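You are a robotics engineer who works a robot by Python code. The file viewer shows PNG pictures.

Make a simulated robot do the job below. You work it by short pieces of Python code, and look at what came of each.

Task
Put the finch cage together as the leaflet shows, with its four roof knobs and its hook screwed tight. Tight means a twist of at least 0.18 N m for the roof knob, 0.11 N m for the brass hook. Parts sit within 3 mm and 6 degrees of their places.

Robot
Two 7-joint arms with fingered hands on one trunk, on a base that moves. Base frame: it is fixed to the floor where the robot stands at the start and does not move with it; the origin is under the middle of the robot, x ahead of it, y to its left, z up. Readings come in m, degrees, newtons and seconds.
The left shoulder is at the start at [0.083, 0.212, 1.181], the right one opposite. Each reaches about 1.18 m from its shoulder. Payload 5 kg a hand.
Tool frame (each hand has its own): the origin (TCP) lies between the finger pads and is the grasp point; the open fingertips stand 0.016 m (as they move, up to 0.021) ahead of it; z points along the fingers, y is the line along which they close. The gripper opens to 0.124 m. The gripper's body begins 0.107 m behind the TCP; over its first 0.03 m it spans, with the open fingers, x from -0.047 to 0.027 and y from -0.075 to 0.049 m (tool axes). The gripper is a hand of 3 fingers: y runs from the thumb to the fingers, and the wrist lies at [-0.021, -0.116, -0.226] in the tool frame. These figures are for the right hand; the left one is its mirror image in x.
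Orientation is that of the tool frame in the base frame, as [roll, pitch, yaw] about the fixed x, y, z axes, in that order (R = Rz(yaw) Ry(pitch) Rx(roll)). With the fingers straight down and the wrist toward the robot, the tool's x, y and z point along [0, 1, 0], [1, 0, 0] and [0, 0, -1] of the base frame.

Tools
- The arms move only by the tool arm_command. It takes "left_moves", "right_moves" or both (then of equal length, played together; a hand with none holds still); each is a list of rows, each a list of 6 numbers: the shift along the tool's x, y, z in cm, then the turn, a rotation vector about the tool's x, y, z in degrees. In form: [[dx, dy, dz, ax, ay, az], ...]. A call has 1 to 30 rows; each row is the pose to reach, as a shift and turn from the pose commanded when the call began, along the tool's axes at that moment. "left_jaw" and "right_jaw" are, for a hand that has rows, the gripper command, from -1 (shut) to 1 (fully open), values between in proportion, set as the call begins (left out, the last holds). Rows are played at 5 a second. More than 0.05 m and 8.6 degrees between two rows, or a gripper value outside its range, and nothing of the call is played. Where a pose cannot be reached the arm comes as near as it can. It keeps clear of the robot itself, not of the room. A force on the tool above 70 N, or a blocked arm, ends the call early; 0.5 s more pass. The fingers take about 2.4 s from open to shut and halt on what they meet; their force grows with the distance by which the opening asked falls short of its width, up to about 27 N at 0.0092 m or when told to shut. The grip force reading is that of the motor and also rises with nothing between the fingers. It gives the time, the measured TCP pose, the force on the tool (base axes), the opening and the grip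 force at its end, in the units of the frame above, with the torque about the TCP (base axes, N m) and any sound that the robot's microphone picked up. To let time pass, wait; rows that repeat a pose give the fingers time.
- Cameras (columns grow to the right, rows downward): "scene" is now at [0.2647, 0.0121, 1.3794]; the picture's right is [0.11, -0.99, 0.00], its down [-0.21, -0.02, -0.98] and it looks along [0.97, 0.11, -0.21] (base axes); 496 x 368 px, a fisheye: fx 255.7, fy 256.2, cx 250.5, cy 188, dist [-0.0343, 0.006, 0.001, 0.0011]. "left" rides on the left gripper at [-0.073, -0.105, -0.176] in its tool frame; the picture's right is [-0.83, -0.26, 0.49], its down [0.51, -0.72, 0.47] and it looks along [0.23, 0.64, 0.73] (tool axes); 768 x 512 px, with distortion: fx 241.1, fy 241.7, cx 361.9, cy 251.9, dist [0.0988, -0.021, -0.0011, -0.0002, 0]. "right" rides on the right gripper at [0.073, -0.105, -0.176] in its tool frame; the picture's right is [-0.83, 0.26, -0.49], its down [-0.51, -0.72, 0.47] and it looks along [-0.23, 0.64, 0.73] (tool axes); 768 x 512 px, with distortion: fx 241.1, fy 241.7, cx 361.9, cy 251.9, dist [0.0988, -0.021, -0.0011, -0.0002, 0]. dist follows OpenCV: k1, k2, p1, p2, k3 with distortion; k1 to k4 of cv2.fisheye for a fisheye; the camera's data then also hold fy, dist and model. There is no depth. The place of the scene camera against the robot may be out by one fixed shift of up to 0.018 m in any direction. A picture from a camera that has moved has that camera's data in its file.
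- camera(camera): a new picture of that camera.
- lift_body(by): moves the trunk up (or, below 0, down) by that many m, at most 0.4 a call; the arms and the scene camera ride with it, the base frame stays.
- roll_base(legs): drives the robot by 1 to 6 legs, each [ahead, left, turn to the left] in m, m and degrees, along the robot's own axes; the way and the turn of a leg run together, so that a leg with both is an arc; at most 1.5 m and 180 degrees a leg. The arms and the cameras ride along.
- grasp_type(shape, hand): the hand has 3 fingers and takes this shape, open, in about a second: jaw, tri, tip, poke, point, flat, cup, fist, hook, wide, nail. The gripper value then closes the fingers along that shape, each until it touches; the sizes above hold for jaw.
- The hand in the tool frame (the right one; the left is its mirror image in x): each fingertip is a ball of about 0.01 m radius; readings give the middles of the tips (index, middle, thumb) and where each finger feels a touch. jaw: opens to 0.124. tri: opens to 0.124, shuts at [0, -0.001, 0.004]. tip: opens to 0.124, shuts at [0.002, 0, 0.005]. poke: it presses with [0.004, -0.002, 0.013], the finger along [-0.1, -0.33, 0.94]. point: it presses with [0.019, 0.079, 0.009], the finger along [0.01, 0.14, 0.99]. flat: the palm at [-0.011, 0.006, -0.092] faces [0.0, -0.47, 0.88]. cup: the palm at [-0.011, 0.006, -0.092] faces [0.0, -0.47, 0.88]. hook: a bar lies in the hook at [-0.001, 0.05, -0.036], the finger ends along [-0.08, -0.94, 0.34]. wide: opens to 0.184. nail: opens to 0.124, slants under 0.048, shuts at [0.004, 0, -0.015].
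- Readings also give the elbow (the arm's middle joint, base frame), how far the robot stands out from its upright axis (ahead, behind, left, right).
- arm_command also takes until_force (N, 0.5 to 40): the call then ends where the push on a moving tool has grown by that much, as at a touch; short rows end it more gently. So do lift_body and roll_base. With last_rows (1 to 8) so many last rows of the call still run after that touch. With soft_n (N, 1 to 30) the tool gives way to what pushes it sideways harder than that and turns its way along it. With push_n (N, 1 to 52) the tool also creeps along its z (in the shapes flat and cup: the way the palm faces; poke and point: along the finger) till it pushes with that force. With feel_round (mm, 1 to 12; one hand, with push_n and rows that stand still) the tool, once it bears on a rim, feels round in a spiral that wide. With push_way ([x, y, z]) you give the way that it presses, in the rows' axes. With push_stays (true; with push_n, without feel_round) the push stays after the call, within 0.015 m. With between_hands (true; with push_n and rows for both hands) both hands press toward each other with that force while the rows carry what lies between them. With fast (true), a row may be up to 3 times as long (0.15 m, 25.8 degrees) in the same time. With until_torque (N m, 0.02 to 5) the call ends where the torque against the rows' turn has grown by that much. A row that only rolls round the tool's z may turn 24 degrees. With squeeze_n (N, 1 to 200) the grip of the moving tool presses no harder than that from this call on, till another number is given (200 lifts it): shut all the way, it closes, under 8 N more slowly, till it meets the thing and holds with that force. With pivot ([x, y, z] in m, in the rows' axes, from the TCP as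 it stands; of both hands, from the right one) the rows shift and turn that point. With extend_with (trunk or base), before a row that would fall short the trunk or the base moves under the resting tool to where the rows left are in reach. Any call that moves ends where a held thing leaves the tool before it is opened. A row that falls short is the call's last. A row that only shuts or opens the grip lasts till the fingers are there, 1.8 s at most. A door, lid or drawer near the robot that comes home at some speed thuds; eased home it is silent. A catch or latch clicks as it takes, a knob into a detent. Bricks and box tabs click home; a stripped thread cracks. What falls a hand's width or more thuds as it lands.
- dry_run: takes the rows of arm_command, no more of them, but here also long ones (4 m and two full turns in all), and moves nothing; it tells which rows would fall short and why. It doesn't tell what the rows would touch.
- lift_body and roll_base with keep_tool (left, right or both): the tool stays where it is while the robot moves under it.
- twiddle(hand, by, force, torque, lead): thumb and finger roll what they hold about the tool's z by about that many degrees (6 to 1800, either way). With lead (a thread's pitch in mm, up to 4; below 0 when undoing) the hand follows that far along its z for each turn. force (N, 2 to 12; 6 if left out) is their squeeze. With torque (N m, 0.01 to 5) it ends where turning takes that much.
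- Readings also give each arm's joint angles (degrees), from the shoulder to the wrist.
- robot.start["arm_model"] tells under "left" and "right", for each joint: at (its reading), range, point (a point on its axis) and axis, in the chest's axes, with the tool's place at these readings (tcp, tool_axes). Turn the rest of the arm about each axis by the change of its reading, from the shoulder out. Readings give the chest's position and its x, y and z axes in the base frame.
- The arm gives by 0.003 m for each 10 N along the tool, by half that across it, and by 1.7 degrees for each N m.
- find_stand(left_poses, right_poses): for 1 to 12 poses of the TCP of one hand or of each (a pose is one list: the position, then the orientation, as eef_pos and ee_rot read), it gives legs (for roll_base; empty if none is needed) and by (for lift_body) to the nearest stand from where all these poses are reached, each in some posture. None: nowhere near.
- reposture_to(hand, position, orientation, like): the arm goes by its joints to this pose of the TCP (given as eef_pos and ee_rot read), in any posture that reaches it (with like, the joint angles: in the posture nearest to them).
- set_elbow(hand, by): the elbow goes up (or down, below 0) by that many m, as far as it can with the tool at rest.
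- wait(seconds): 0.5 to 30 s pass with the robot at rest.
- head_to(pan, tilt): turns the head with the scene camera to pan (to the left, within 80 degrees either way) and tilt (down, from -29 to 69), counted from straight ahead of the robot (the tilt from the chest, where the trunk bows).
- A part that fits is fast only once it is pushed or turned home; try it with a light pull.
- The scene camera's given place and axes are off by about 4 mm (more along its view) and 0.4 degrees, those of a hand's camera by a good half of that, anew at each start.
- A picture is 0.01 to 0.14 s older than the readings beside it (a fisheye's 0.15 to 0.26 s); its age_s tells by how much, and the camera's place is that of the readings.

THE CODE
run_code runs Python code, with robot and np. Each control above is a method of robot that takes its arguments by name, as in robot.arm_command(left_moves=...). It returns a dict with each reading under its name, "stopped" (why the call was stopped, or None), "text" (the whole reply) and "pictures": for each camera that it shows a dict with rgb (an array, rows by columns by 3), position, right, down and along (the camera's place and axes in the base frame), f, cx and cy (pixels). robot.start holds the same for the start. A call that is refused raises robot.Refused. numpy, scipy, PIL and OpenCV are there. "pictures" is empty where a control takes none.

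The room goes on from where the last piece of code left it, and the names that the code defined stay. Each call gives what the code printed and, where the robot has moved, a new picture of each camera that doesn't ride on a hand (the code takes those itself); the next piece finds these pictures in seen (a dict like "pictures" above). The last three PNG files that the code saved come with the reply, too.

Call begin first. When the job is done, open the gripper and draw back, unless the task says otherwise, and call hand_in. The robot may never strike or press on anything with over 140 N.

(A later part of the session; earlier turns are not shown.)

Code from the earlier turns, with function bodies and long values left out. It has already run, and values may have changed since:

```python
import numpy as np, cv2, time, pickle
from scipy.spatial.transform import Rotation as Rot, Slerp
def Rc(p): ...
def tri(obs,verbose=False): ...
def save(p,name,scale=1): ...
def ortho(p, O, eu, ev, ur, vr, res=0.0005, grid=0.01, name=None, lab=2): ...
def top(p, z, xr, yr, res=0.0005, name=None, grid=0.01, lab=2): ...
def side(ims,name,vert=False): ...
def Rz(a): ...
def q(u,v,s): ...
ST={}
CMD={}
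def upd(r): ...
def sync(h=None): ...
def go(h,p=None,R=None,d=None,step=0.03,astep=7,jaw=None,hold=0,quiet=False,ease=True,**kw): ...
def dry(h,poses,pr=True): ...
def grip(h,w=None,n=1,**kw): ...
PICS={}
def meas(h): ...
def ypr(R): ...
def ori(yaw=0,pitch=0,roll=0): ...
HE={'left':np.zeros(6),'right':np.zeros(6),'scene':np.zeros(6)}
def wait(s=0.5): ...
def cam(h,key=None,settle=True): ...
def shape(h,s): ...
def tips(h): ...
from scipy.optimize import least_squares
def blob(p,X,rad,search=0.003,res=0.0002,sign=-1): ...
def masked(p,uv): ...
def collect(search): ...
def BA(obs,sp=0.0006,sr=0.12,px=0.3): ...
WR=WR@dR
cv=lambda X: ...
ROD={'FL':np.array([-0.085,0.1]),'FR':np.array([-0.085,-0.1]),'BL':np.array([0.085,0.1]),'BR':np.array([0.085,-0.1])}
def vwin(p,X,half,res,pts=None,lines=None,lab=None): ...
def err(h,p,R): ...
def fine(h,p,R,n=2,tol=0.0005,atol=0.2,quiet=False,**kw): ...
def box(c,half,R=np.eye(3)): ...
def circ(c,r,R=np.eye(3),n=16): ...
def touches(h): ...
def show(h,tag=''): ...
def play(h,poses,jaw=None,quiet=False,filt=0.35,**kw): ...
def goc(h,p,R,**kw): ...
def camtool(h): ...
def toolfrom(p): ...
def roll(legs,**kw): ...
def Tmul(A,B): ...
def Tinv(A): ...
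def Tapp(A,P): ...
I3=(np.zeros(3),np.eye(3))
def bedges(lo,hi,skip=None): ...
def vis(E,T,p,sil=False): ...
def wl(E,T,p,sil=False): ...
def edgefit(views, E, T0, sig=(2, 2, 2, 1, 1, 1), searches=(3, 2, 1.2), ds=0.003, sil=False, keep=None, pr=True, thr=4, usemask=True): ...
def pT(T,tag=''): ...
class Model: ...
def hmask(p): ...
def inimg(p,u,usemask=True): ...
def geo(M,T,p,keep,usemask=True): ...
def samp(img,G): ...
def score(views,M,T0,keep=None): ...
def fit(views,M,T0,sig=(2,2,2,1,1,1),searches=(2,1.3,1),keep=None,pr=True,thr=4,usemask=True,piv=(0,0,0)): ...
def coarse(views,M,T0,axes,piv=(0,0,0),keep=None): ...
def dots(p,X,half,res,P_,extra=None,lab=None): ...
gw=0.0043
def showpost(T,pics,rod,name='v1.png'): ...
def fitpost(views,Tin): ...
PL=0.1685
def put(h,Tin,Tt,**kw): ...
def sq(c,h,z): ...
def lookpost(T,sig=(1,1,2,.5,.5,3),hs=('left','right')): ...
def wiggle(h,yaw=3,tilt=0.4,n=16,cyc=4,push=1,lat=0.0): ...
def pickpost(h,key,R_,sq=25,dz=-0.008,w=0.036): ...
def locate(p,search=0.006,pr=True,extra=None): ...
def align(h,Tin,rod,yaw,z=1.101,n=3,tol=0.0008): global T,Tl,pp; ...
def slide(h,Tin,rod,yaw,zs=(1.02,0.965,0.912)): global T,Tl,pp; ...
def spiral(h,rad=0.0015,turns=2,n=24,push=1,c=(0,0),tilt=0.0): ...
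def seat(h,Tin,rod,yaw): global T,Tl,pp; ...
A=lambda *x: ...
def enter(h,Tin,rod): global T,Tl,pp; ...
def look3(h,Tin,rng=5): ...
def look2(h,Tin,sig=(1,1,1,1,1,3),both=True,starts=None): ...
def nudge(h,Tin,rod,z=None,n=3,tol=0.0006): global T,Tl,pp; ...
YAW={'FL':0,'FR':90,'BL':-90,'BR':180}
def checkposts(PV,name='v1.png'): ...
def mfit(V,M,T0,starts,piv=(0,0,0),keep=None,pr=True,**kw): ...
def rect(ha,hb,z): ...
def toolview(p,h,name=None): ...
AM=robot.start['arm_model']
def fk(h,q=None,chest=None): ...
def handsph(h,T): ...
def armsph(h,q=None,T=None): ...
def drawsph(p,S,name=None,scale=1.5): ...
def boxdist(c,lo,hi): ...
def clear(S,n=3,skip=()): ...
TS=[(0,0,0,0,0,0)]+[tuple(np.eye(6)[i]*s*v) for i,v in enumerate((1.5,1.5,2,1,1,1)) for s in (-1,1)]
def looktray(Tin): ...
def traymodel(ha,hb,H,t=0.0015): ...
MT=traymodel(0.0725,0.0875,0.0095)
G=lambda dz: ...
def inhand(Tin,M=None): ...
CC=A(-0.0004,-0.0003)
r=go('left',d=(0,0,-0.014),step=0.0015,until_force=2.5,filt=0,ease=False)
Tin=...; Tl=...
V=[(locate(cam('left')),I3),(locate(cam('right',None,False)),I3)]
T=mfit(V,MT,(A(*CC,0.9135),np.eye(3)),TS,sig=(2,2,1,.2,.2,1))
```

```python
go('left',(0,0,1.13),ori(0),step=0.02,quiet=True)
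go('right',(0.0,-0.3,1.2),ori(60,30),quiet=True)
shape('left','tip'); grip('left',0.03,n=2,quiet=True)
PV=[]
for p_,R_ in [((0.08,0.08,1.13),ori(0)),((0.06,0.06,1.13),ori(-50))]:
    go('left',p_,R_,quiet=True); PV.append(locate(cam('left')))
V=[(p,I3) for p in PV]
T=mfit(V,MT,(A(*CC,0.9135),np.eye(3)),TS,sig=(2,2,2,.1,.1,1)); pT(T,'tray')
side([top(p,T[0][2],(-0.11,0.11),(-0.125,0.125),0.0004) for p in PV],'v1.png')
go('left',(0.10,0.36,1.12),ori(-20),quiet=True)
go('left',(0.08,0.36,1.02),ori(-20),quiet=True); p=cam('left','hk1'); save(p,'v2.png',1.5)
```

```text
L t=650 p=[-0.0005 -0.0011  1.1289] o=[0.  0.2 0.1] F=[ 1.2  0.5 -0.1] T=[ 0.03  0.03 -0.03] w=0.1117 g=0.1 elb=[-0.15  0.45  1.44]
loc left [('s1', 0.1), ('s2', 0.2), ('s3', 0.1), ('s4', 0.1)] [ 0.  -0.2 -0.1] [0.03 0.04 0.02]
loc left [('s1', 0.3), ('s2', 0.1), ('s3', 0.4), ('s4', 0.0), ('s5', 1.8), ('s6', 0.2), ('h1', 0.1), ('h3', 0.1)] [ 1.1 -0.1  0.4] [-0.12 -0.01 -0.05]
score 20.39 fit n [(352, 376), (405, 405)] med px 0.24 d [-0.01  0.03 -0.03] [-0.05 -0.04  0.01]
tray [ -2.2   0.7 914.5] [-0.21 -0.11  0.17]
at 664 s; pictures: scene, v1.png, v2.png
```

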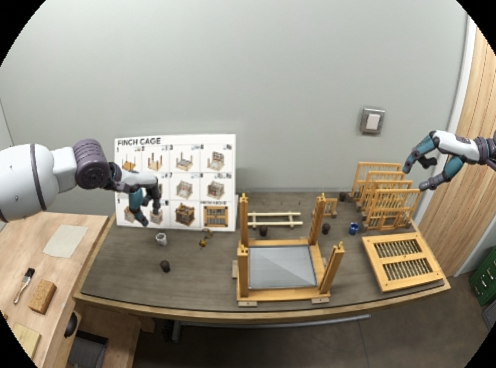

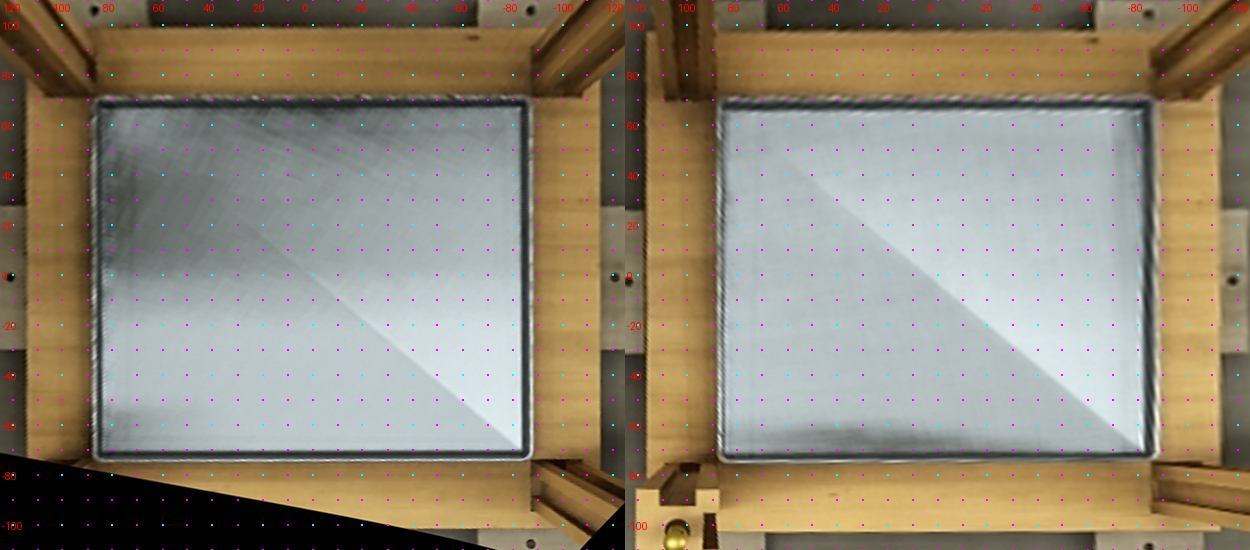

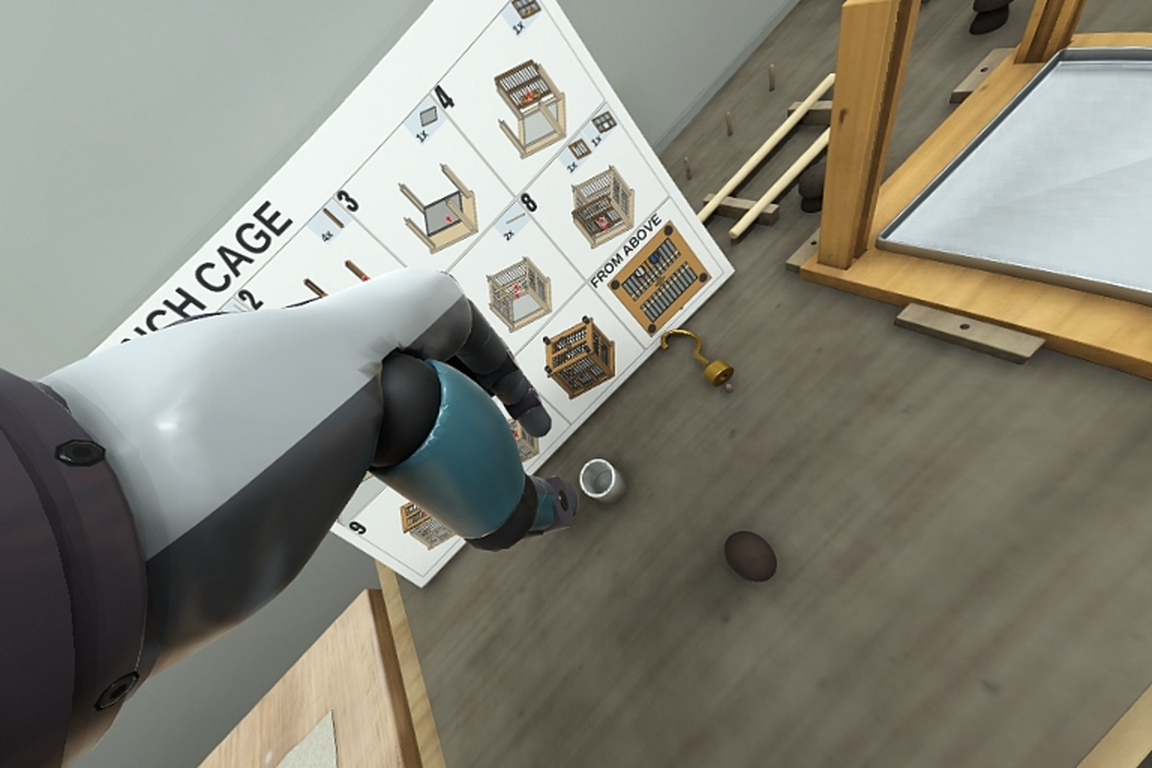

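```python
Q7=lambda u,v:q(u,v,1.7)
b1,b2,b3,a3=PICS['b1'],PICS['b2'],PICS['b3'],PICS['a3']
for p in (b1,b2,b3,a3): locate(p,pr=False)
print('back L',tri([(b1,Q7(832,382)),(b2,Q7(663,435)),(b3,Q7(682,293))],True))
print('back R',tri([(b1,Q7(1217,172)),(b2,Q7(744,244)),(b3,Q7(897,141))],True))
print('front L',tri([(b1,Q7(1125,687)),(b2,Q7(947,490)),(b3,Q7(773,420))],True))
print('front R',tri([(b2,Q7(1014,203)),(b3,Q7(1125,231))],True))
side([top(p,1.057,(0.13,0.33),(-0.52,-0.28),0.0004) for p in (b1,b2,b3)],'v1.png')
```

```text
no landmarks
[ 0.3108 -0.2975  1.0535] [[-0.1, 1.3], [-0.7, -0.5], [0.3, -0.3]]
back L [ 0.3108 -0.2975  1.0535]
[ 0.3093 -0.4814  1.0564] [[2.2, -0.4], [-0.4, 0.9], [0.1, -0.5]]
back R [ 0.3093 -0.4814  1.0564]
[ 0.1472 -0.2975  1.0544] [[-0.3, 0.2], [-0.3, -0.6], [-0.1, 0.3]]
front L [ 0.1472 -0.2975  1.0544]
[ 0.1472 -0.4839  1.0544] [[0.1, 0.7], [0.6, -0.9]]
front R [ 0.1472 -0.4839  1.0544]
at 664 s; pictures: v1.png
```

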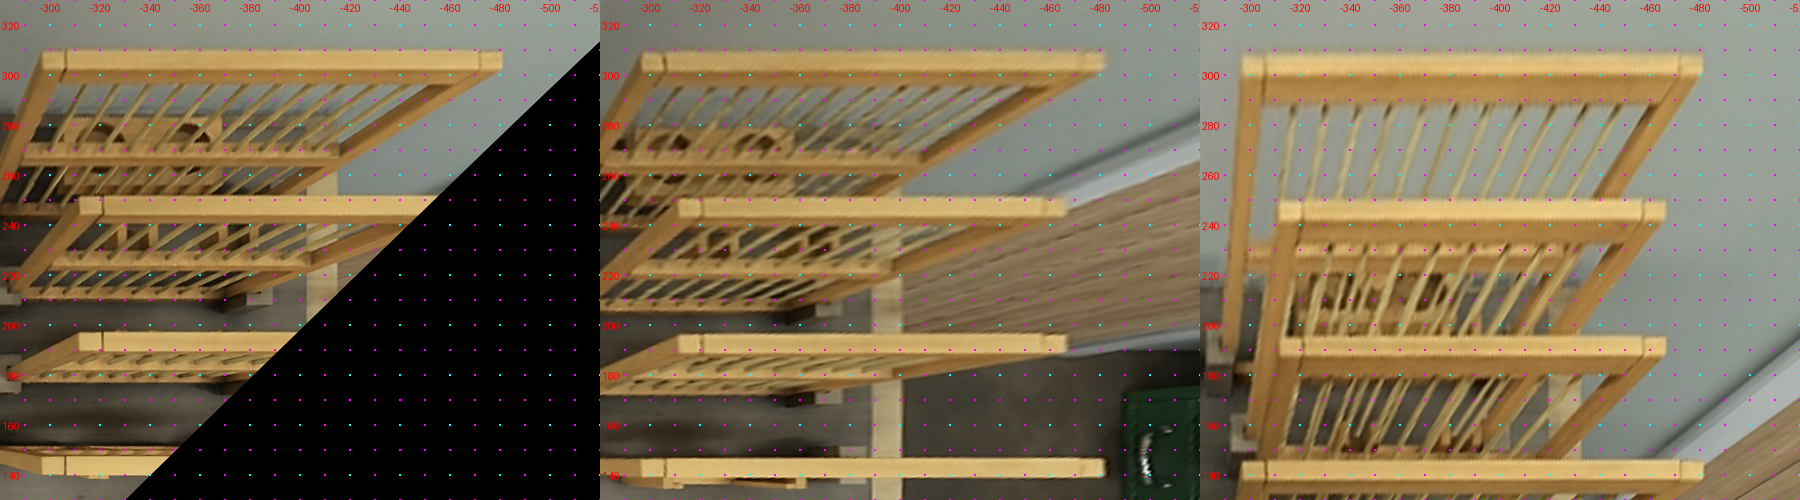

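```python
go('right',(-0.08,-0.52,1.28),ori(20),quiet=True)
go('left',(0.08,0.2,1.14),ori(-20),quiet=True)
ps=[((0.20,-0.10,1.13),ori(-30)),((0.27,-0.16,1.10),ori(-75,20)),((0.25,-0.20,1.10),ori(-75,-10))]
for p_,R_ in ps: print(clear(handsph('left',(A(*p_),R_))))
r=dry('left',[(np.array(p),R) for p,R in ps])
```

```text
[(0.121, 7, 'wall'), (0.14, 6, 'wall'), (0.14, 11, 'rodBR')]
[(0.063, 7, 'wall'), (0.066, 5, 'wall'), (0.075, 3, 'wall')]
[(0.069, 0, 'wall'), (0.069, 7, 'wall'), (0.07, 5, 'wall')]
every row is in reach
left fingertips at the last pose, as now bent (base frame): [[1.071, -0.216, 1.091], [1.078, -0.194, 1.157], [1.053, -0.169, 1.101]]
at 668 s; pictures: scene
```

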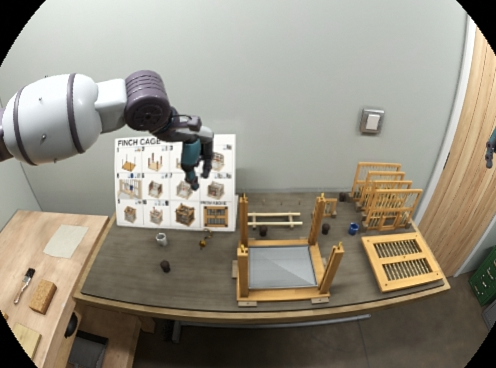

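```python
go('right',(0.10,-0.30,1.18),ori(0),quiet=True)
shape('right','tri'); grip('right',0.024,n=2,quiet=True); print(ST['right_fingertips'])
go('left',(0.17,-0.10,1.22),ori(-80,45),quiet=True)
p=cam('left')
tp,tR=meas('right'); print(tR.T@(p['position']-tp))
im1=ortho(p,tp,tR[:,1],tR[:,2],(-0.12,0.09),(-0.2,0.03),0.0003,0.01)
grip('right',0.008,n=2,quiet=True); print(ST['right_fingertips']); p2=cam('left')
im2=ortho(p2,tp,tR[:,1],tR[:,2],(-0.12,0.09),(-0.2,0.03),0.0003,0.01)
side([im1,im2],'v1.png')
print('switch'); 
for nm,a_,b_ in [('plate BL',(768,201),(540,336)),('rocker BL',(802,153),(540,303))]:
    print(nm,tri([(b1,Q7(*a_)),(b2,Q7(*b_))],True))
```

```text
R t=672 p=[ 0.1012 -0.3004  1.1773] o=[ 0.1  0.1 -0. ] F=[ 0.2 -0.4  0.2] T=[0.   0.03 0.02] w=0.1198 g=0.0 elb=[-0.35 -0.55  1.22]
[[0.0111, 0.0187, 0.0044], [-0.0126, 0.0202, 0.0031], [-0.0004, -0.0213, 0.0026]]
[ 0.3823 -0.0354 -0.0907]
[[0.0124, 0.0127, 0.0049], [-0.0121, 0.0125, 0.004], [-0.0001, -0.0143, 0.0032]]
switch
[ 0.3514 -0.3024  1.1623] [[0.4, 0.6], [-0.5, -0.2]]
plate BL [ 0.3514 -0.3024  1.1623]
[ 0.3656 -0.327   1.164 ] [[-0.1, -0.2], [0.2, 0.1]]
rocker BL [ 0.3656 -0.327   1.164 ]
at 680 s; pictures: scene, v1.png
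```

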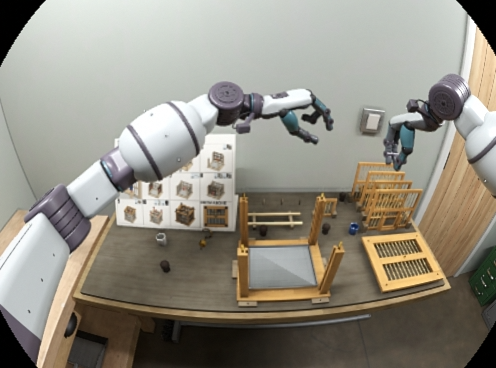

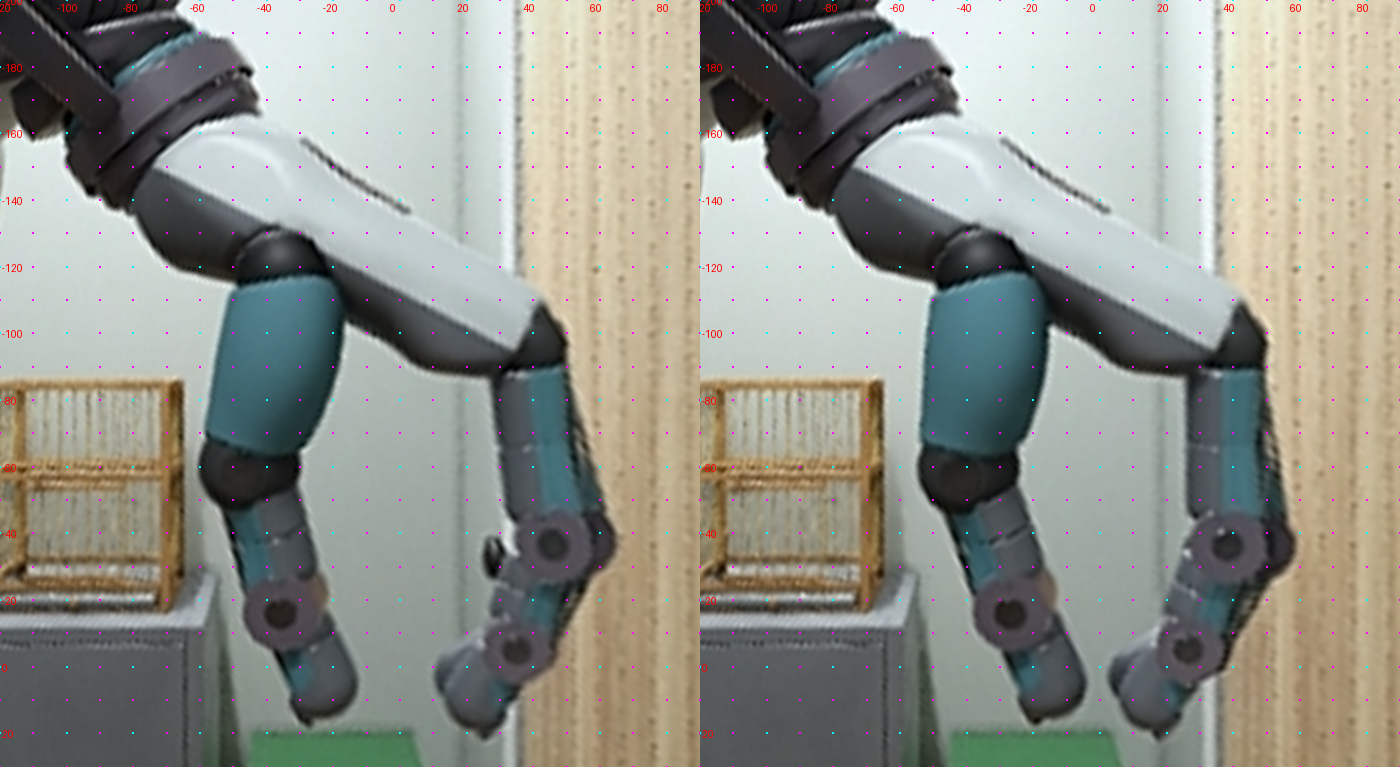

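```python
grip('right',0.022,n=2,quiet=True)
Rg=ori(0,4)
go('right',(0.24,-0.39,1.10),Rg,quiet=True)
goc('right',(0.295,-0.39,1.078),Rg,step=0.015)
go('left',(0.27,-0.17,1.12),ori(-88,35),quiet=True); print(clear(armsph('left')))
pl=locate(cam('left')); pr_=locate(cam('right',None,False))
MB0=Model([((-0.004,-0.093,-0.010),(0.004,0.093,0)),((-0.004,-0.093,-0.16),(0.004,-0.083,0)),((-0.004,0.083,-0.16),(0.004,0.093,0))],ds=0.004)
Tb=mfit([(p,I3) for p in (b1,b2,b3)],MB0,(A(0.306,-0.390,1.0555),np.eye(3)),TS,sig=(2,2,2,.5,1,.5),keep=lambda P_:P_[:,2]>-0.07); pT(Tb)
side([dots(pl,A(0.31,-0.37,1.07),0.11,0.0003,MB0.pts(Tb,pl),list(tips('right'))),dots(pr_,A(0.306,-0.37,1.05),0.11,0.0003,MB0.pts(Tb,pr_),list(tips('right')))],'v1.png')
```

```text
R t=686 p=[ 0.2944 -0.3892  1.0772] o=[-0.2 -4.   0.2] F=[ 0.4 -0.3 -0.1] T=[-0.01  0.04  0.  ] w=0.0224 g=0.1 elb=[-0.26 -0.48  1.18]
[(0.036, 0, 'wall'), (0.05, 0, 'leaf8'), (0.051, 12, 'leaf8')]
loc left [('h1', 0.0)] [ 0.3  0.2 -0.4] [-0.04  0.19  0.01]
no landmarks
score 20.94 fit n [(235, 248), (248, 249), (242, 250)] med px 0.24 d [ 0.01 -0.01 -0.01] [0.03 0.04 0.03]
 [ 307.5 -389.9 1054.7] [0.14 2.47 0.14]
at 688 s; pictures: scene, v1.png
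```

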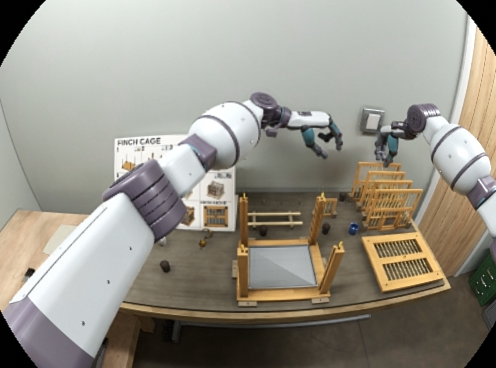

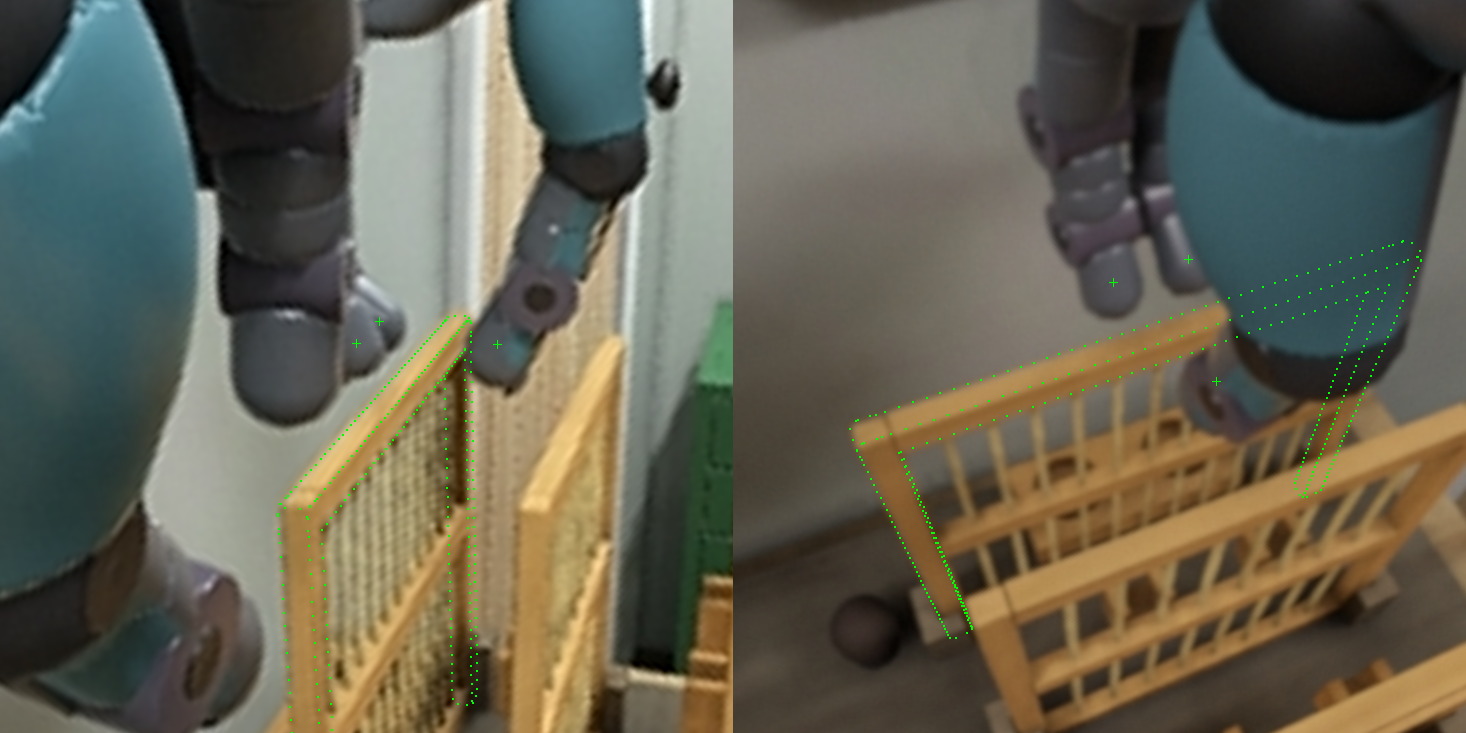

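```python
r=go('right',(0.306,-0.39,1.072),Rg,step=0.004,until_force=3,ease=False); assert not r['stopped']
r=go('right',(0.3065,-0.39,1.0535),Rg,step=0.003,until_force=3,ease=False); assert not r['stopped']
grip('right',None,squeeze_n=16); print(ST['right_fingertips'])
pl=locate(cam('left'),pr=False); pr_=locate(cam('right',None,False),pr=False); Tl=toolfrom(pr_)
Tb2=mfit([(p,I3) for p in (pl,pr_)],MB0,Tb,TS,sig=(2,2,1,.5,1,.5)); pT(Tb2)
side([dots(pl,A(0.31,-0.37,1.05),0.08,0.00025,MB0.pts(Tb2,pl),list(tips('right'))),dots(pr_,A(0.306,-0.37,1.05),0.08,0.00025,MB0.pts(Tb2,pr_),list(tips('right')))],'v1.png')
```

```text
R t=690 p=[ 0.3066 -0.3896  1.07  ] o=[-0.1 -3.9 -0.2] F=[-0.4  0.3  0.4] T=[ 0.    0.01 -0.02] w=0.0224 g=0.0 elb=[-0.25 -0.47  1.18]
R t=691 p=[ 0.307  -0.391   1.0529] o=[-0.1 -3.9 -0.2] F=[ 0.3  0.1 -0.1] T=[0.01 0.02 0.03] w=0.0224 g=0.0 elb=[-0.26 -0.47  1.18]
R t=692 p=[ 0.3071 -0.391   1.0525] o=[-0.2 -3.9 -0.2] F=[-0.4 -0.5 -0.6] T=[-0.02  0.    0.05] w=0.0057 g=15.7 elb=[-0.26 -0.47  1.18] |right_mean force: [-0.02, -0.12, 0.22] |right_touch: [[0.0121, 0.0029, 0.004], [-0.0133, 0.003, 0.0038], [-0.0002, -0.0047, 0.0043]]
[[0.0111, 0.0098, 0.0033], [-0.013, 0.0094, 0.0036], [0.0008, -0.0132, 0.0027]]
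no landmarks
score 11.69 fit n [(363, 395), (280, 316)] med px 0.24 d [-0.03 -0.09  0.01] [ 0.04 -0.05  0.01]
 [ 306.6 -389.7 1056.2] [0.5  1.59 0.41]
at 693 s; pictures: scene, v1.png
```

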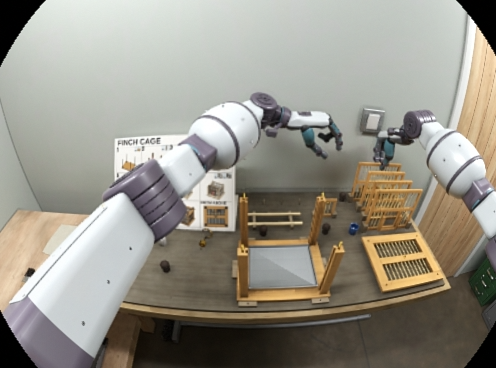

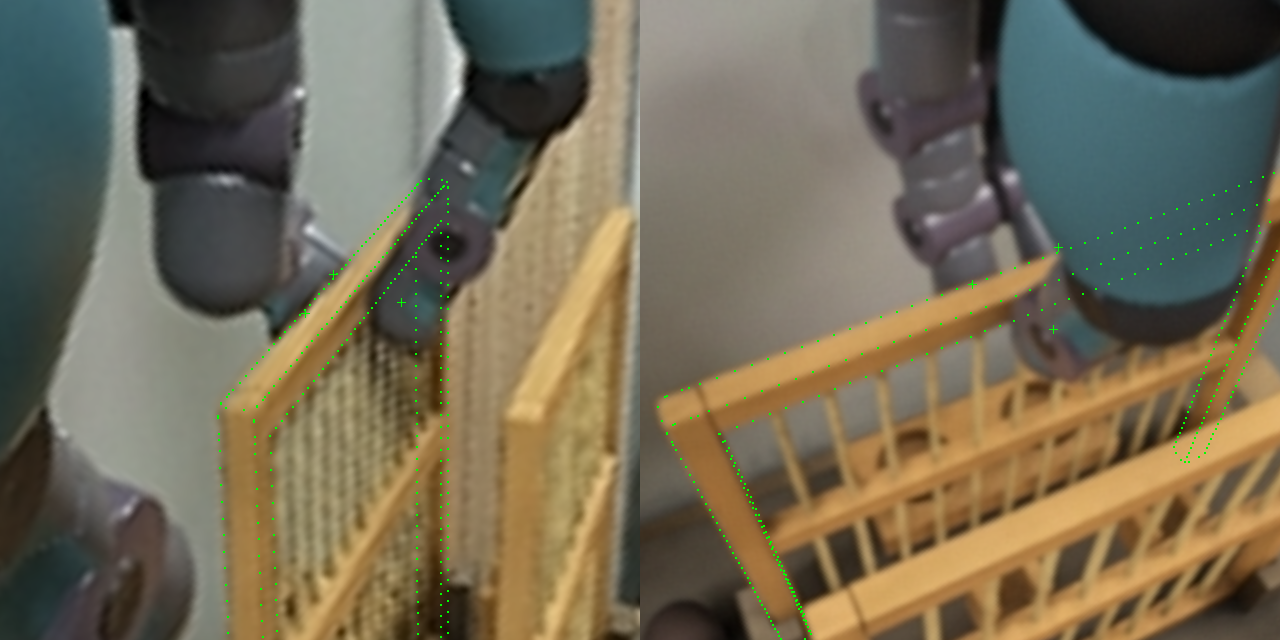

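```python
Tin=Tmul(Tinv(Tl),Tb2); pT(Tin); CMD['right']=Tl
go('left',(0.15,-0.05,1.18),ori(-88,35),quiet=True)
r=go('right',d=(0,0,0.035),step=0.004,until_force=5,ease=False); assert not r['stopped']
r=go('right',d=(-0.018,0,0.015),step=0.006); assert not r['stopped']
pl=locate(cam('left'),pr=False); pr_=locate(cam('right',None,False),pr=False); Tl=toolfrom(pr_)
Tin=mfit([(p,Tl) for p in (pl,pr_)],MB0,Tin,TS+[(0,0,0,0,-2,0),(0,0,0,0,2,0)],sig=(1,1,1,1,2,1)); T=Tmul(Tl,Tin); pT(T)
side([dots(pl,T[0]-[0,0,0.07],0.13,0.0004,MB0.pts(T,pl)),dots(pr_,T[0]-[0,0,0.07],0.13,0.0004,MB0.pts(T,pr_))],'v1.png')
```

```text
[ 0.1 -0.6 -2.9] [-179.36   -5.46   89.35]
R t=697 p=[ 0.3075 -0.3912  1.0893] o=[-0.1 -3.9 -0.2] F=[-1.2 -0.2 -1. ] T=[-0.01 -0.02 -0.03] w=0.005 g=15.7 elb=[-0.25 -0.47  1.19] |right_touch: [[0.0133, 0.0012, 0.0042], [-0.0128, 0.0031, 0.0042], [0.0001, -0.0051, 0.0046]]
R t=699 p=[ 0.2882 -0.3896  1.1048] o=[-0.2 -3.9 -0.2] F=[-0.2  0.4 -1.2] T=[0.01 0.03 0.04] w=0.0059 g=16.3 elb=[-0.26 -0.48  1.2 ] |right_touch: [[0.0108, 0.0029, 0.0047], [-0.0123, 0.0023, 0.0044], [0.0005, -0.0054, 0.0039]]
no landmarks
score 11.46 fit n [(138, 149), (279, 313)] med px 0.25 d [ 0.13  0.01 -0.17] [-0.01  0.14 -0.03]
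 [ 288.6 -389.3 1105.6] [ 0.95  1.57 -0.12]
at 700 s; pictures: scene, v1.png
```

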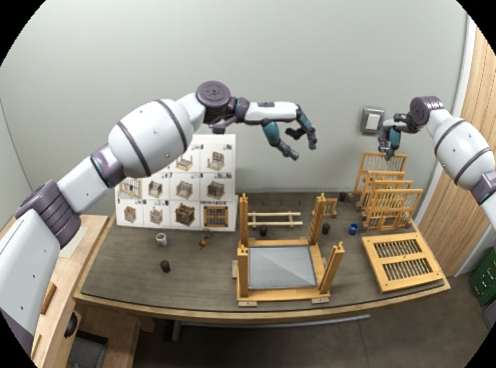

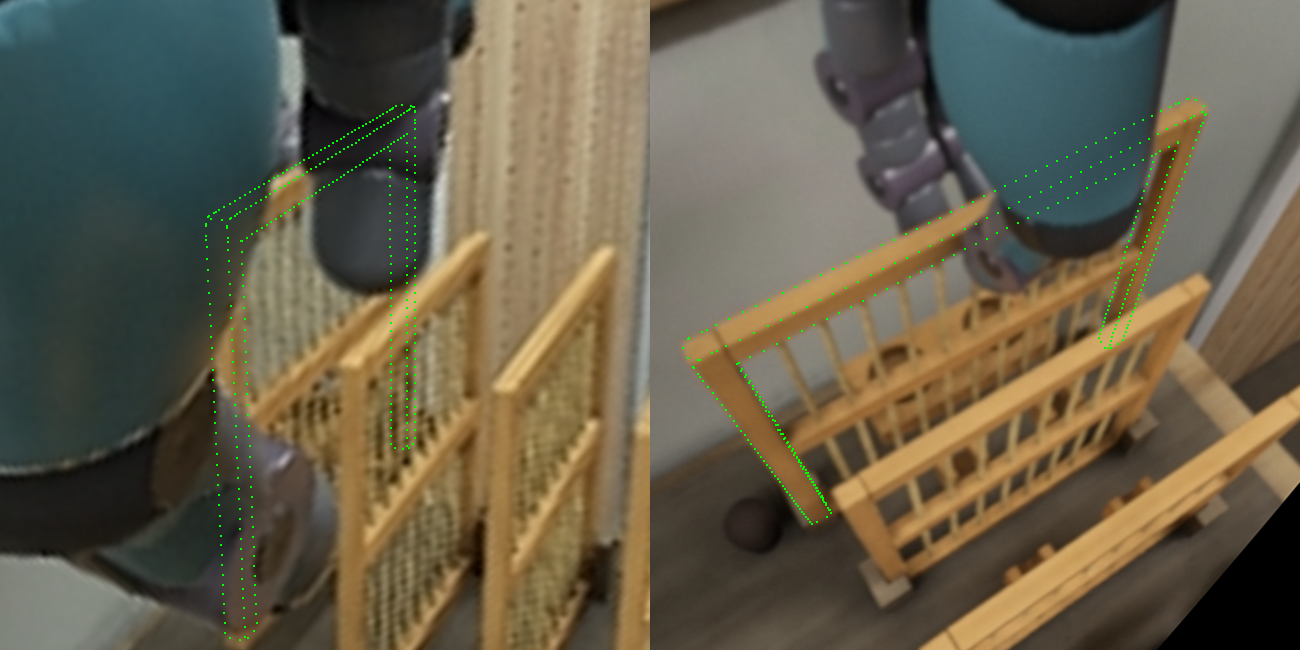

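```python
go('left',(0.02,0.22,1.16),ori(-55,30),quiet=True)
r=go('right',(0.287,-0.39,1.17),step=0.008,until_force=4,ease=False,quiet=True); assert not r['stopped']
r=go('right',(0.27,-0.39,1.275),step=0.02,quiet=True); assert not r['stopped']
pt,Rt=Tmul((A(0.085,0,1.275),Rz(180)),Tinv(Tin)); print(pt,ypr(Rt))
r=dry('right',[(A(0.15,-0.22,1.275),ori(90,4)),(pt,Rt),(pt-[0,0,0.21],Rt)],False); print(r['text'][:150]); assert 'every row' in r['text']
r=go('right',(0.15,-0.22,1.275),ori(90,2),astep=6,quiet=True); assert not r['stopped']
r=go('right',pt,Rt,astep=6); assert not r['stopped']
pl=locate(cam('left','bp1')); pr_=locate(cam('right','bp2',False)); Tl=toolfrom(pr_)
Tin=mfit([(p,Tl) for p in (pl,pr_)],MB0,Tin,TS+[(0,0,0,0,-2,0),(0,0,0,0,2,0)],sig=(1,1,1,1,2,1)); T=Tmul(Tl,Tin); pT(T)
side([dots(pl,T[0]-[0,0,0.09],0.14,0.00035,MB0.pts(T,pl)),dots(pr_,T[0]-[0,0,0.09],0.14,0.00035,MB0.pts(T,pr_))],'v1.png')
```

```text
[ 0.0845 -0.0002  1.2726] [  -1.1332   -5.4774 -179.9595]
right hand would fall short: row 2, 3 (row 2: joint 3, 6, 7 at its end (1 is at the shoulder); short by 0.031 m and 35.0 degrees; another posture of t
Traceback (most recent call last):
  File "code101", line 6, in <module>
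    r=dry('right',[(A(0.15,-0.22,1.275),ori(90,4)),(pt,Rt),(pt-[0,0,0.21],Rt)],False); print(r['text'][:150]); assert 'every row' in r['text']
                                                                                                                      ^^^^^^^^^^^^^^^^^^^^^^^^
AssertionError
at 707 s; pictures: scene
```

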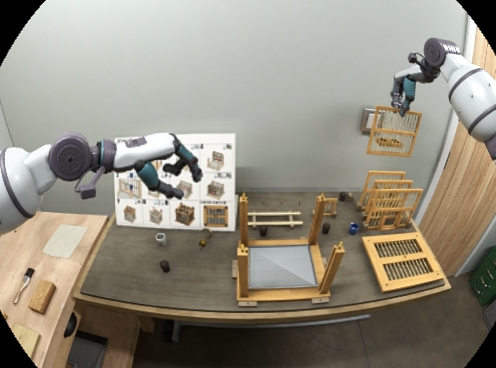

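```python
print(r['text'][:400]); print(ST['right_joint angles'],ST["right joints allow a turn about the tool's z of"])
Rt=Rz(-0.1)@Rt
def tr(ps):
    r=dry('right',ps,False); t=r['text']; print(t[:t.find('\n')][:330]); return 'every row' in t
tr([(A(0.15,-0.1,1.275),ori(0,4)),(A(0.12,-0.05,1.275),ori(90,4)),(pt,Rt),(pt-[0,0,0.21],Rt)])
tr([(A(0.15,-0.1,1.275),ori(-40,4)),(A(0.12,-0.05,1.275),ori(90,4)),(pt,Rt),(pt-[0,0,0.21],Rt)])
tr([(A(0.15,-0.22,1.275),ori(90,4)),(A(0.1,-0.15,1.275),Rt),(pt,Rt),(pt-[0,0,0.21],Rt)])
```

```text
right hand would fall short: row 2, 3 (row 2: joint 3, 6, 7 at its end (1 is at the shoulder); short by 0.031 m and 35.0 degrees; another posture of the arm reaches the last pose; with extend_with the robot looks for a place from which the rows are in reach)
right fingertips at the last pose, as now bent (base frame): [[0.863, -0.032, 1.058], [0.859, -0.007, 1.06], [0.884, -0.017, 1.058]]
[101.8, 47.4, -46.5, 70.6, 59.6, -81.8, 12.5] [120.0, -70.0]
right hand would fall short: row 3, 4 (row 3: joint 3, 6, 7 at its end (1 is at the shoulder); short by 0.009 m and 37.0 degrees; another posture of the arm reaches the last pose; with extend_with the robot looks for a place from which the rows are in reach)
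right hand would fall short: row 3, 4 (row 3: joint 3, 6, 7 at its end (1 is at the shoulder); short by 0.009 m and 37.0 degrees; another posture of the arm reaches the last pose; with extend_with the robot looks for a place from which the rows are in reach)
right hand would fall short: row 2, 3, 4 (row 2: joint 3, 6 at its end (1 is at the shoulder); short by 0.01 m and 33.0 degrees; another posture of the arm reaches the last pose; with extend_with the robot looks for a place from which the rows are in reach)
at 707 s; pictures: scene
```

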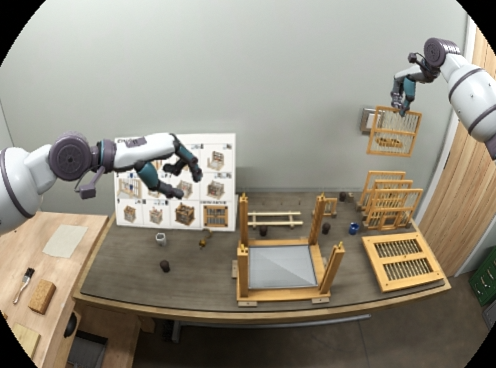

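```python
lib10 = r'''
def chestat(da=0,db=0,dz=0,dyaw=0):
    cp,cA=np.array(ST['chest position']),np.array(ST['chest axes']).T
    return (cp+WR@np.array([da,db,dz]),Rz(dyaw)@cA)
def ik(h,p,R,q0=None,chest=None,wc=0.002):
    rg=np.array(AM[h]['range']); mid=rg.mean(1); hw=(rg[:,1]-rg[:,0])/2
    q0=np.array(ST[h+'_joint angles'] if q0 is None else q0,float)
    def fun(q):
        T=fk(h,q,chest)[2]; u=(q-mid)/hw
        return np.concatenate([(T[0]-p)*10,Rot.from_matrix(T[1].T@R).as_rotvec()*2,wc*10*u**4])
    s=least_squares(fun,np.clip(q0,rg[:,0]+1,rg[:,1]-1),bounds=(rg[:,0],rg[:,1]),x_scale=30,max_nfev=60)
    q=s.x; return q,np.linalg.norm(s.fun[:6]),np.minimum(q-rg[:,0],rg[:,1]-q).min()
'''
open('lib10.py','w').write(lib10); exec(lib10)
for da,db,dz in [(0,0,0),(0.09,0,0),(0.09,0,0.05),(0.12,-0.1,0),(0.12,-0.1,0.05),(0.12,-0.2,0.05),(0.15,0,0.05),(0.15,-0.1,0.05)]:
    ch=chestat(da,db,dz); out=[]
    for z in (0,-0.21):
        q_,e,m=ik('right',pt+[0,0,z],Rt,[130,30,-110,80,0,-100,-130],ch); out.append((np.round(q_),round(e,3),round(m)))
    print(da,db,dz,out)
```

```text
0 0 0 [(array([ 145.,    8., -137.,   59.,  164., -115., -147.]), np.float64(0.004), 0), (array([ 119.,   18., -109.,   64.,  134., -109., -135.]), np.float64(0.0), 6)]
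0.09 0 0 [(array([ 135.,   25., -104.,   80.,  148., -114., -120.]), np.float64(0.0), 1), (array([ 119.,   27., -105.,   85.,  134., -103., -124.]), np.float64(0.0), 12)]
0.09 0 0.05 [(array([ 131.,   26., -105.,   82.,  145., -111., -121.]), np.float64(0.0), 4), (array([ 115.,   26., -105.,   84.,  130., -101., -125.]), np.float64(0.0), 14)]
0.12 -0.1 0 [(array([ 130.,   18.,  -96.,   80.,  148., -111., -110.]), np.float64(0.0), 4), (array([ 116.,   19., -100.,   85.,  134., -100., -115.]), np.float64(0.0), 15)]
0.12 -0.1 0.05 [(array([ 127.,   19.,  -97.,   82.,  145., -108., -111.]), np.float64(0.0), 7), (array([ 112.,   19., -101.,   84.,  131.,  -98., -116.]), np.float64(0.0), 17)]
0.12 -0.2 0.05 [(array([ 124.,    8.,  -93.,   73.,  143., -108., -107.]), np.float64(0.0), 7), (array([ 110.,    8.,  -98.,   75.,  130.,  -98., -113.]), np.float64(0.0), 17)]
0.15 0 0.05 [(array([ 130.,   31., -100.,   93.,  145., -107., -114.]), np.float64(0.0), 8), (array([ 114.,   31., -103.,   95.,  130.,  -97., -118.]), np.float64(0.0), 18)]
0.15 -0.1 0.05 [(array([ 126.,   21.,  -95.,   88.,  145., -106., -107.]), np.float64(0.0), 9), (array([ 111.,   21.,  -99.,   90.,  130.,  -96., -113.]), np.float64(0.0), 19)]
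at 707 s; pictures: none, as the robot has not moved
```

```python
r=go('right',(0.03,-0.2,1.275),ori(20,3),step=0.025,quiet=True); assert not r['stopped']
go('left',(-0.05,0.27,1.18),ori(-55,20),quiet=True)
r=upd(robot.lift_body(by=0.05)); print(r['stopped'],ST['chest position'],ST['trunk travel left (down, up)']); sync()
roll([[0.15,-0.06,0]])
tr([(A(0.12,-0.12,1.275),ori(90,4)),(pt,Rt),(pt-[0,0,0.21],Rt)])
```

```text
None [0.1565, -0.0359, 1.3632] [-0.541, 0.022]
base [0.3088, -0.0752, 7.4]
L t=717 p=[0.1053 0.2112 1.2301] o=[ -0.1 -19.9 -54.8] F=[ 0.6 -0.2  0.4] T=[-0.03  0.03 -0.02] w=0.0292 g=0.1 elb=[-0.29  0.67  1.27]
R t=717 p=[ 0.1846 -0.2605  1.3238] o=[-0.  -3.2 20.6] F=[-0.4 -0.2 -0.3] T=[0.   0.01 0.01] w=0.0048 g=16.1 elb=[-0.17 -0.57  1.26]
every row is in reach
at 717 s; pictures: scene
```

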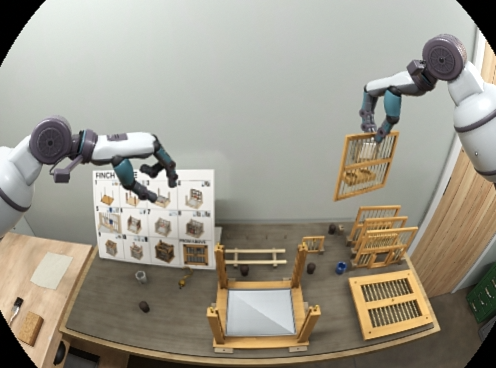

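```python
go('left',(0.05,0.24,1.16),ori(-60,25),quiet=True)
r=go('right',(0.12,-0.12,1.28),ori(90,4),astep=6,quiet=True); assert not r['stopped']
r=go('right',pt,Rt,astep=6); assert not r['stopped']
print(ST['right_joint angles'])
pl=locate(cam('left','bp1')); pr_=locate(cam('right','bp2',False)); Tl=toolfrom(pr_)
Tin=mfit([(p,Tl) for p in (pl,pr_)],MB0,Tin,TS+[(0,0,0,0,-2,0),(0,0,0,0,2,0)],sig=(1,1,1,1,2,1)); T=Tmul(Tl,Tin); pT(T)
side([dots(pl,T[0]-[0,0,0.09],0.14,0.00035,MB0.pts(T,pl)),dots(pr_,T[0]-[0,0,0.09],0.14,0.00035,MB0.pts(T,pr_))],'v1.png')
```

```text
R t=725 p=[ 0.0841 -0.0012  1.2733] o=[ -0.8  -5.4 179.9] F=[ 0.1 -0.2 -0.3] T=[-0.02 -0.03  0.  ] w=0.0048 g=16.0 elb=[-0.   -0.36  1.41] |right_touch: [[0.0114, 0.0019, 0.0042], [-0.0136, 0.0021, 0.0033], [0.0, -0.0045, 0.005]]
[108.3, 23.4, -83.4, 86.1, 137.0, -114.0, -104.2]
loc left [('s1', 0.1), ('s2', 0.1), ('s3', 0.2), ('s4', 0.0), ('s5', 0.1), ('s6', 0.1), ('h1', 0.2), ('h3', 0.7)] [ 0.5  0.8 -0.9] [-0.18  0.09 -0.02]
loc right [('s6', 0.1)] [ 0.3 -0.4  0.2] [0.31 0.25 0.03]
score 8.26 fit n [(331, 345), (24, 293)] med px 0.22 d [-0.09  0.07 -0.06] [ 0.   -0.03 -0.  ]
 [  85.7   -0.9 1274.8] [   0.28   -0.43 -179.64]
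at 726 s; pictures: scene, v1.png
```

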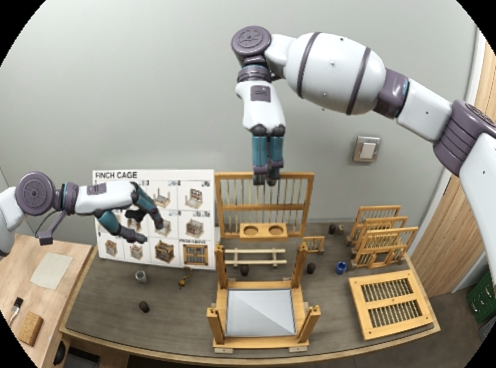

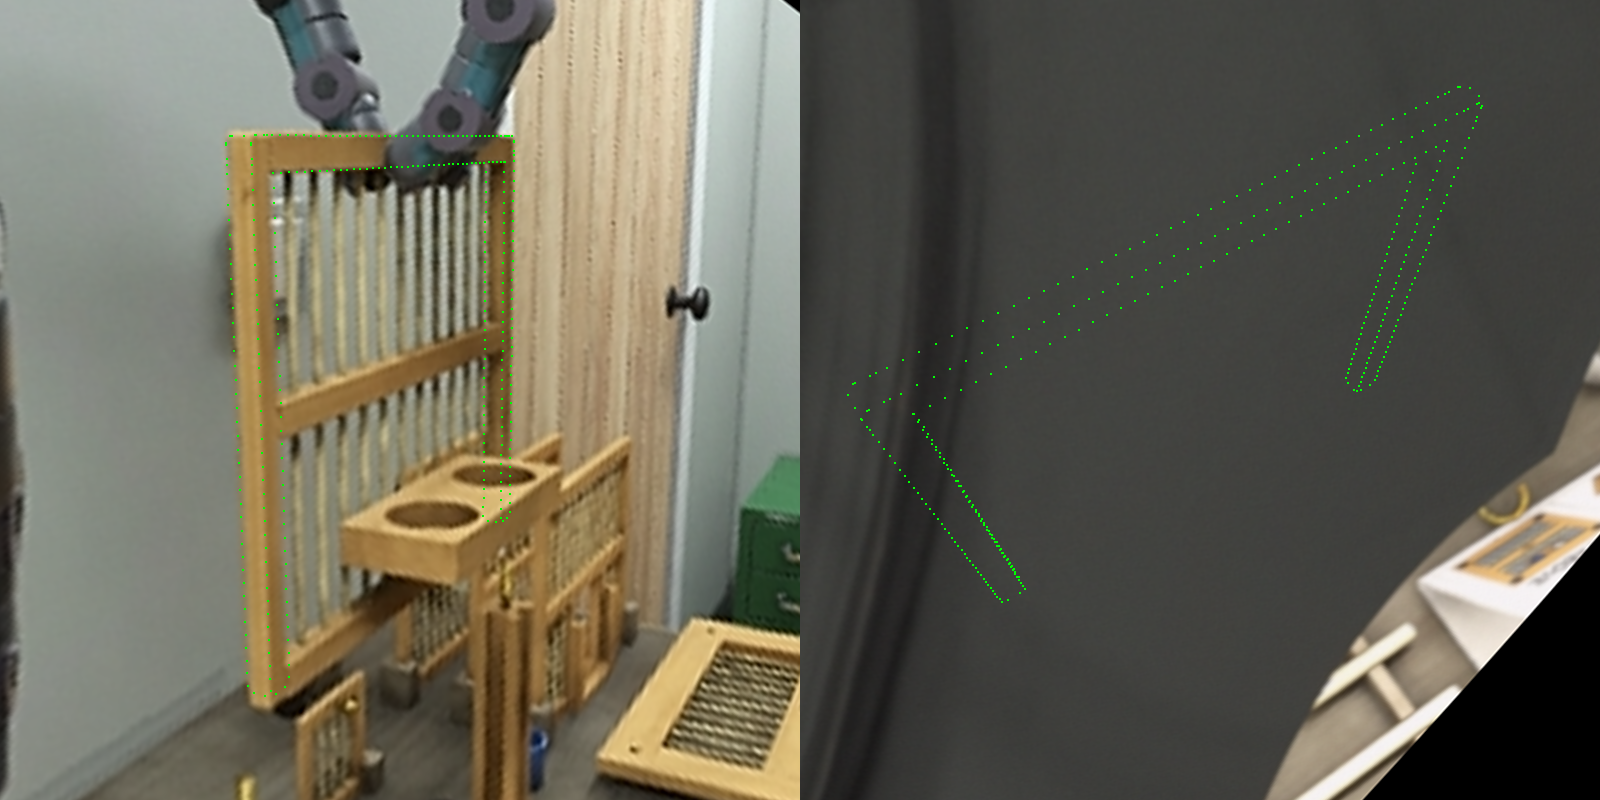

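```python
def xbox(b,T):
    c=Tapp(T,[b[0],b[1]]); return (c.min(0),c.max(0))
PB=[((-0.01,-0.006,0),(0.006,0.01,PL)),((-0.01,-0.01,0),(-gw,-0.006,PL)),((gw,-0.01,0),(0.01,-gw,PL)),((0.006,gw,0),(0.01,0.01,PL)),((gw,-0.006,0),(0.006,0,PL))]
BX=[]
for k in ROD: BX+=[xbox(b,(A(*(ROD[k]+CC),0.902),np.round(Rz(YAW[k])))) for b in PB]
BX.append(((-0.103+CC[0],-0.118+CC[1],0.892),(0.103+CC[0],0.118+CC[1],0.904)))
MC=Model(BX,ds=0.005)
def fixcam(p,M=None,sig=(15,15,15,.6,.6,.6),co=True,keep=None):
    M=M or MC; T0=I3
    if co: T0=coarse([(p,I3)],M,I3,{0:np.arange(-12,13,3),1:np.arange(-12,13,3),2:np.arange(-12,13,6)})
    T=fit([(p,I3)],M,T0,sig=sig,searches=(2,1.3,1,1),piv=(0,0,1.0),keep=keep)
    Ti=Tinv(T); R=Ti[1]@Rc(p); p['position']=Tapp(Ti,p['position']); p['right'],p['down'],p['along']=R.T
    return p
upd(robot.head_to(pan=5,tilt=38))
s=cam('scene'); fixcam(s)
o,R_=s['raw']; HE['scene']=np.concatenate([R_.T@(s['position']-o),Rot.from_matrix(R_.T@Rc(s)).as_rotvec()]); print(HE['scene'])
PV=[pl]
for p_,R_ in [((0.03,0.13,1.13),ori(-45,20)),((0.12,0.20,1.15),ori(-95,35))]:
    if tr.__call__ and 'every row' in dry('left',[(A(*p_),R_)],False)['text']:
        go('left',p_,R_,quiet=True); PV.append(locate(cam('left'))); print(clear(armsph('left')))
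dots(s,A(0.03,0,1.07),0.22,0.0005,np.vstack([MC.pts(I3,s),MB0.pts(T,s)])).save('v1.png')
side([ortho(p,(0.0817,0,0),(0,1,0),(0,0,1),(0.11,-0.11),(1.29,1.06),0.0003) for p in PV[:2]],'v2.png')
```

```text
coarse 6.56 [ -3. -12.  12.   0.   0.   0.]
fit n [(1036, 1093)] med px 0.25 d [ 0.04 -0.51 -1.67] [ 0.06 -0.23  0.3 ]
[-0.0142  0.0032  0.0107 -0.0041  0.0045  0.0027]
loc left [('s2', 0.1), ('s3', 0.1), ('s4', 0.1), ('s5', 0.1), ('s6', 0.1), ('h1', 0.2), ('h3', 0.3)] [ 0.6  0.9 -0.6] [-0.15  0.19  0.  ]
[(0.135, 11, 'rodFL'), (0.139, 7, 'rodBL'), (0.141, 6, 'rodBL')]
loc left [('s1', 0.1), ('s3', 0.1), ('s4', 0.2), ('s5', 0.1), ('s6', 0.2), ('h1', 0.3), ('h3', 0.3)] [ 0.3  0.9 -0.3] [-0.19  0.1   0.02]
[(0.11, 0, 'leaf8'), (0.12, 0, 'leaf7'), (0.122, 3, 'leaf8')]
at 733 s; pictures: scene, v1.png, v2.png
```

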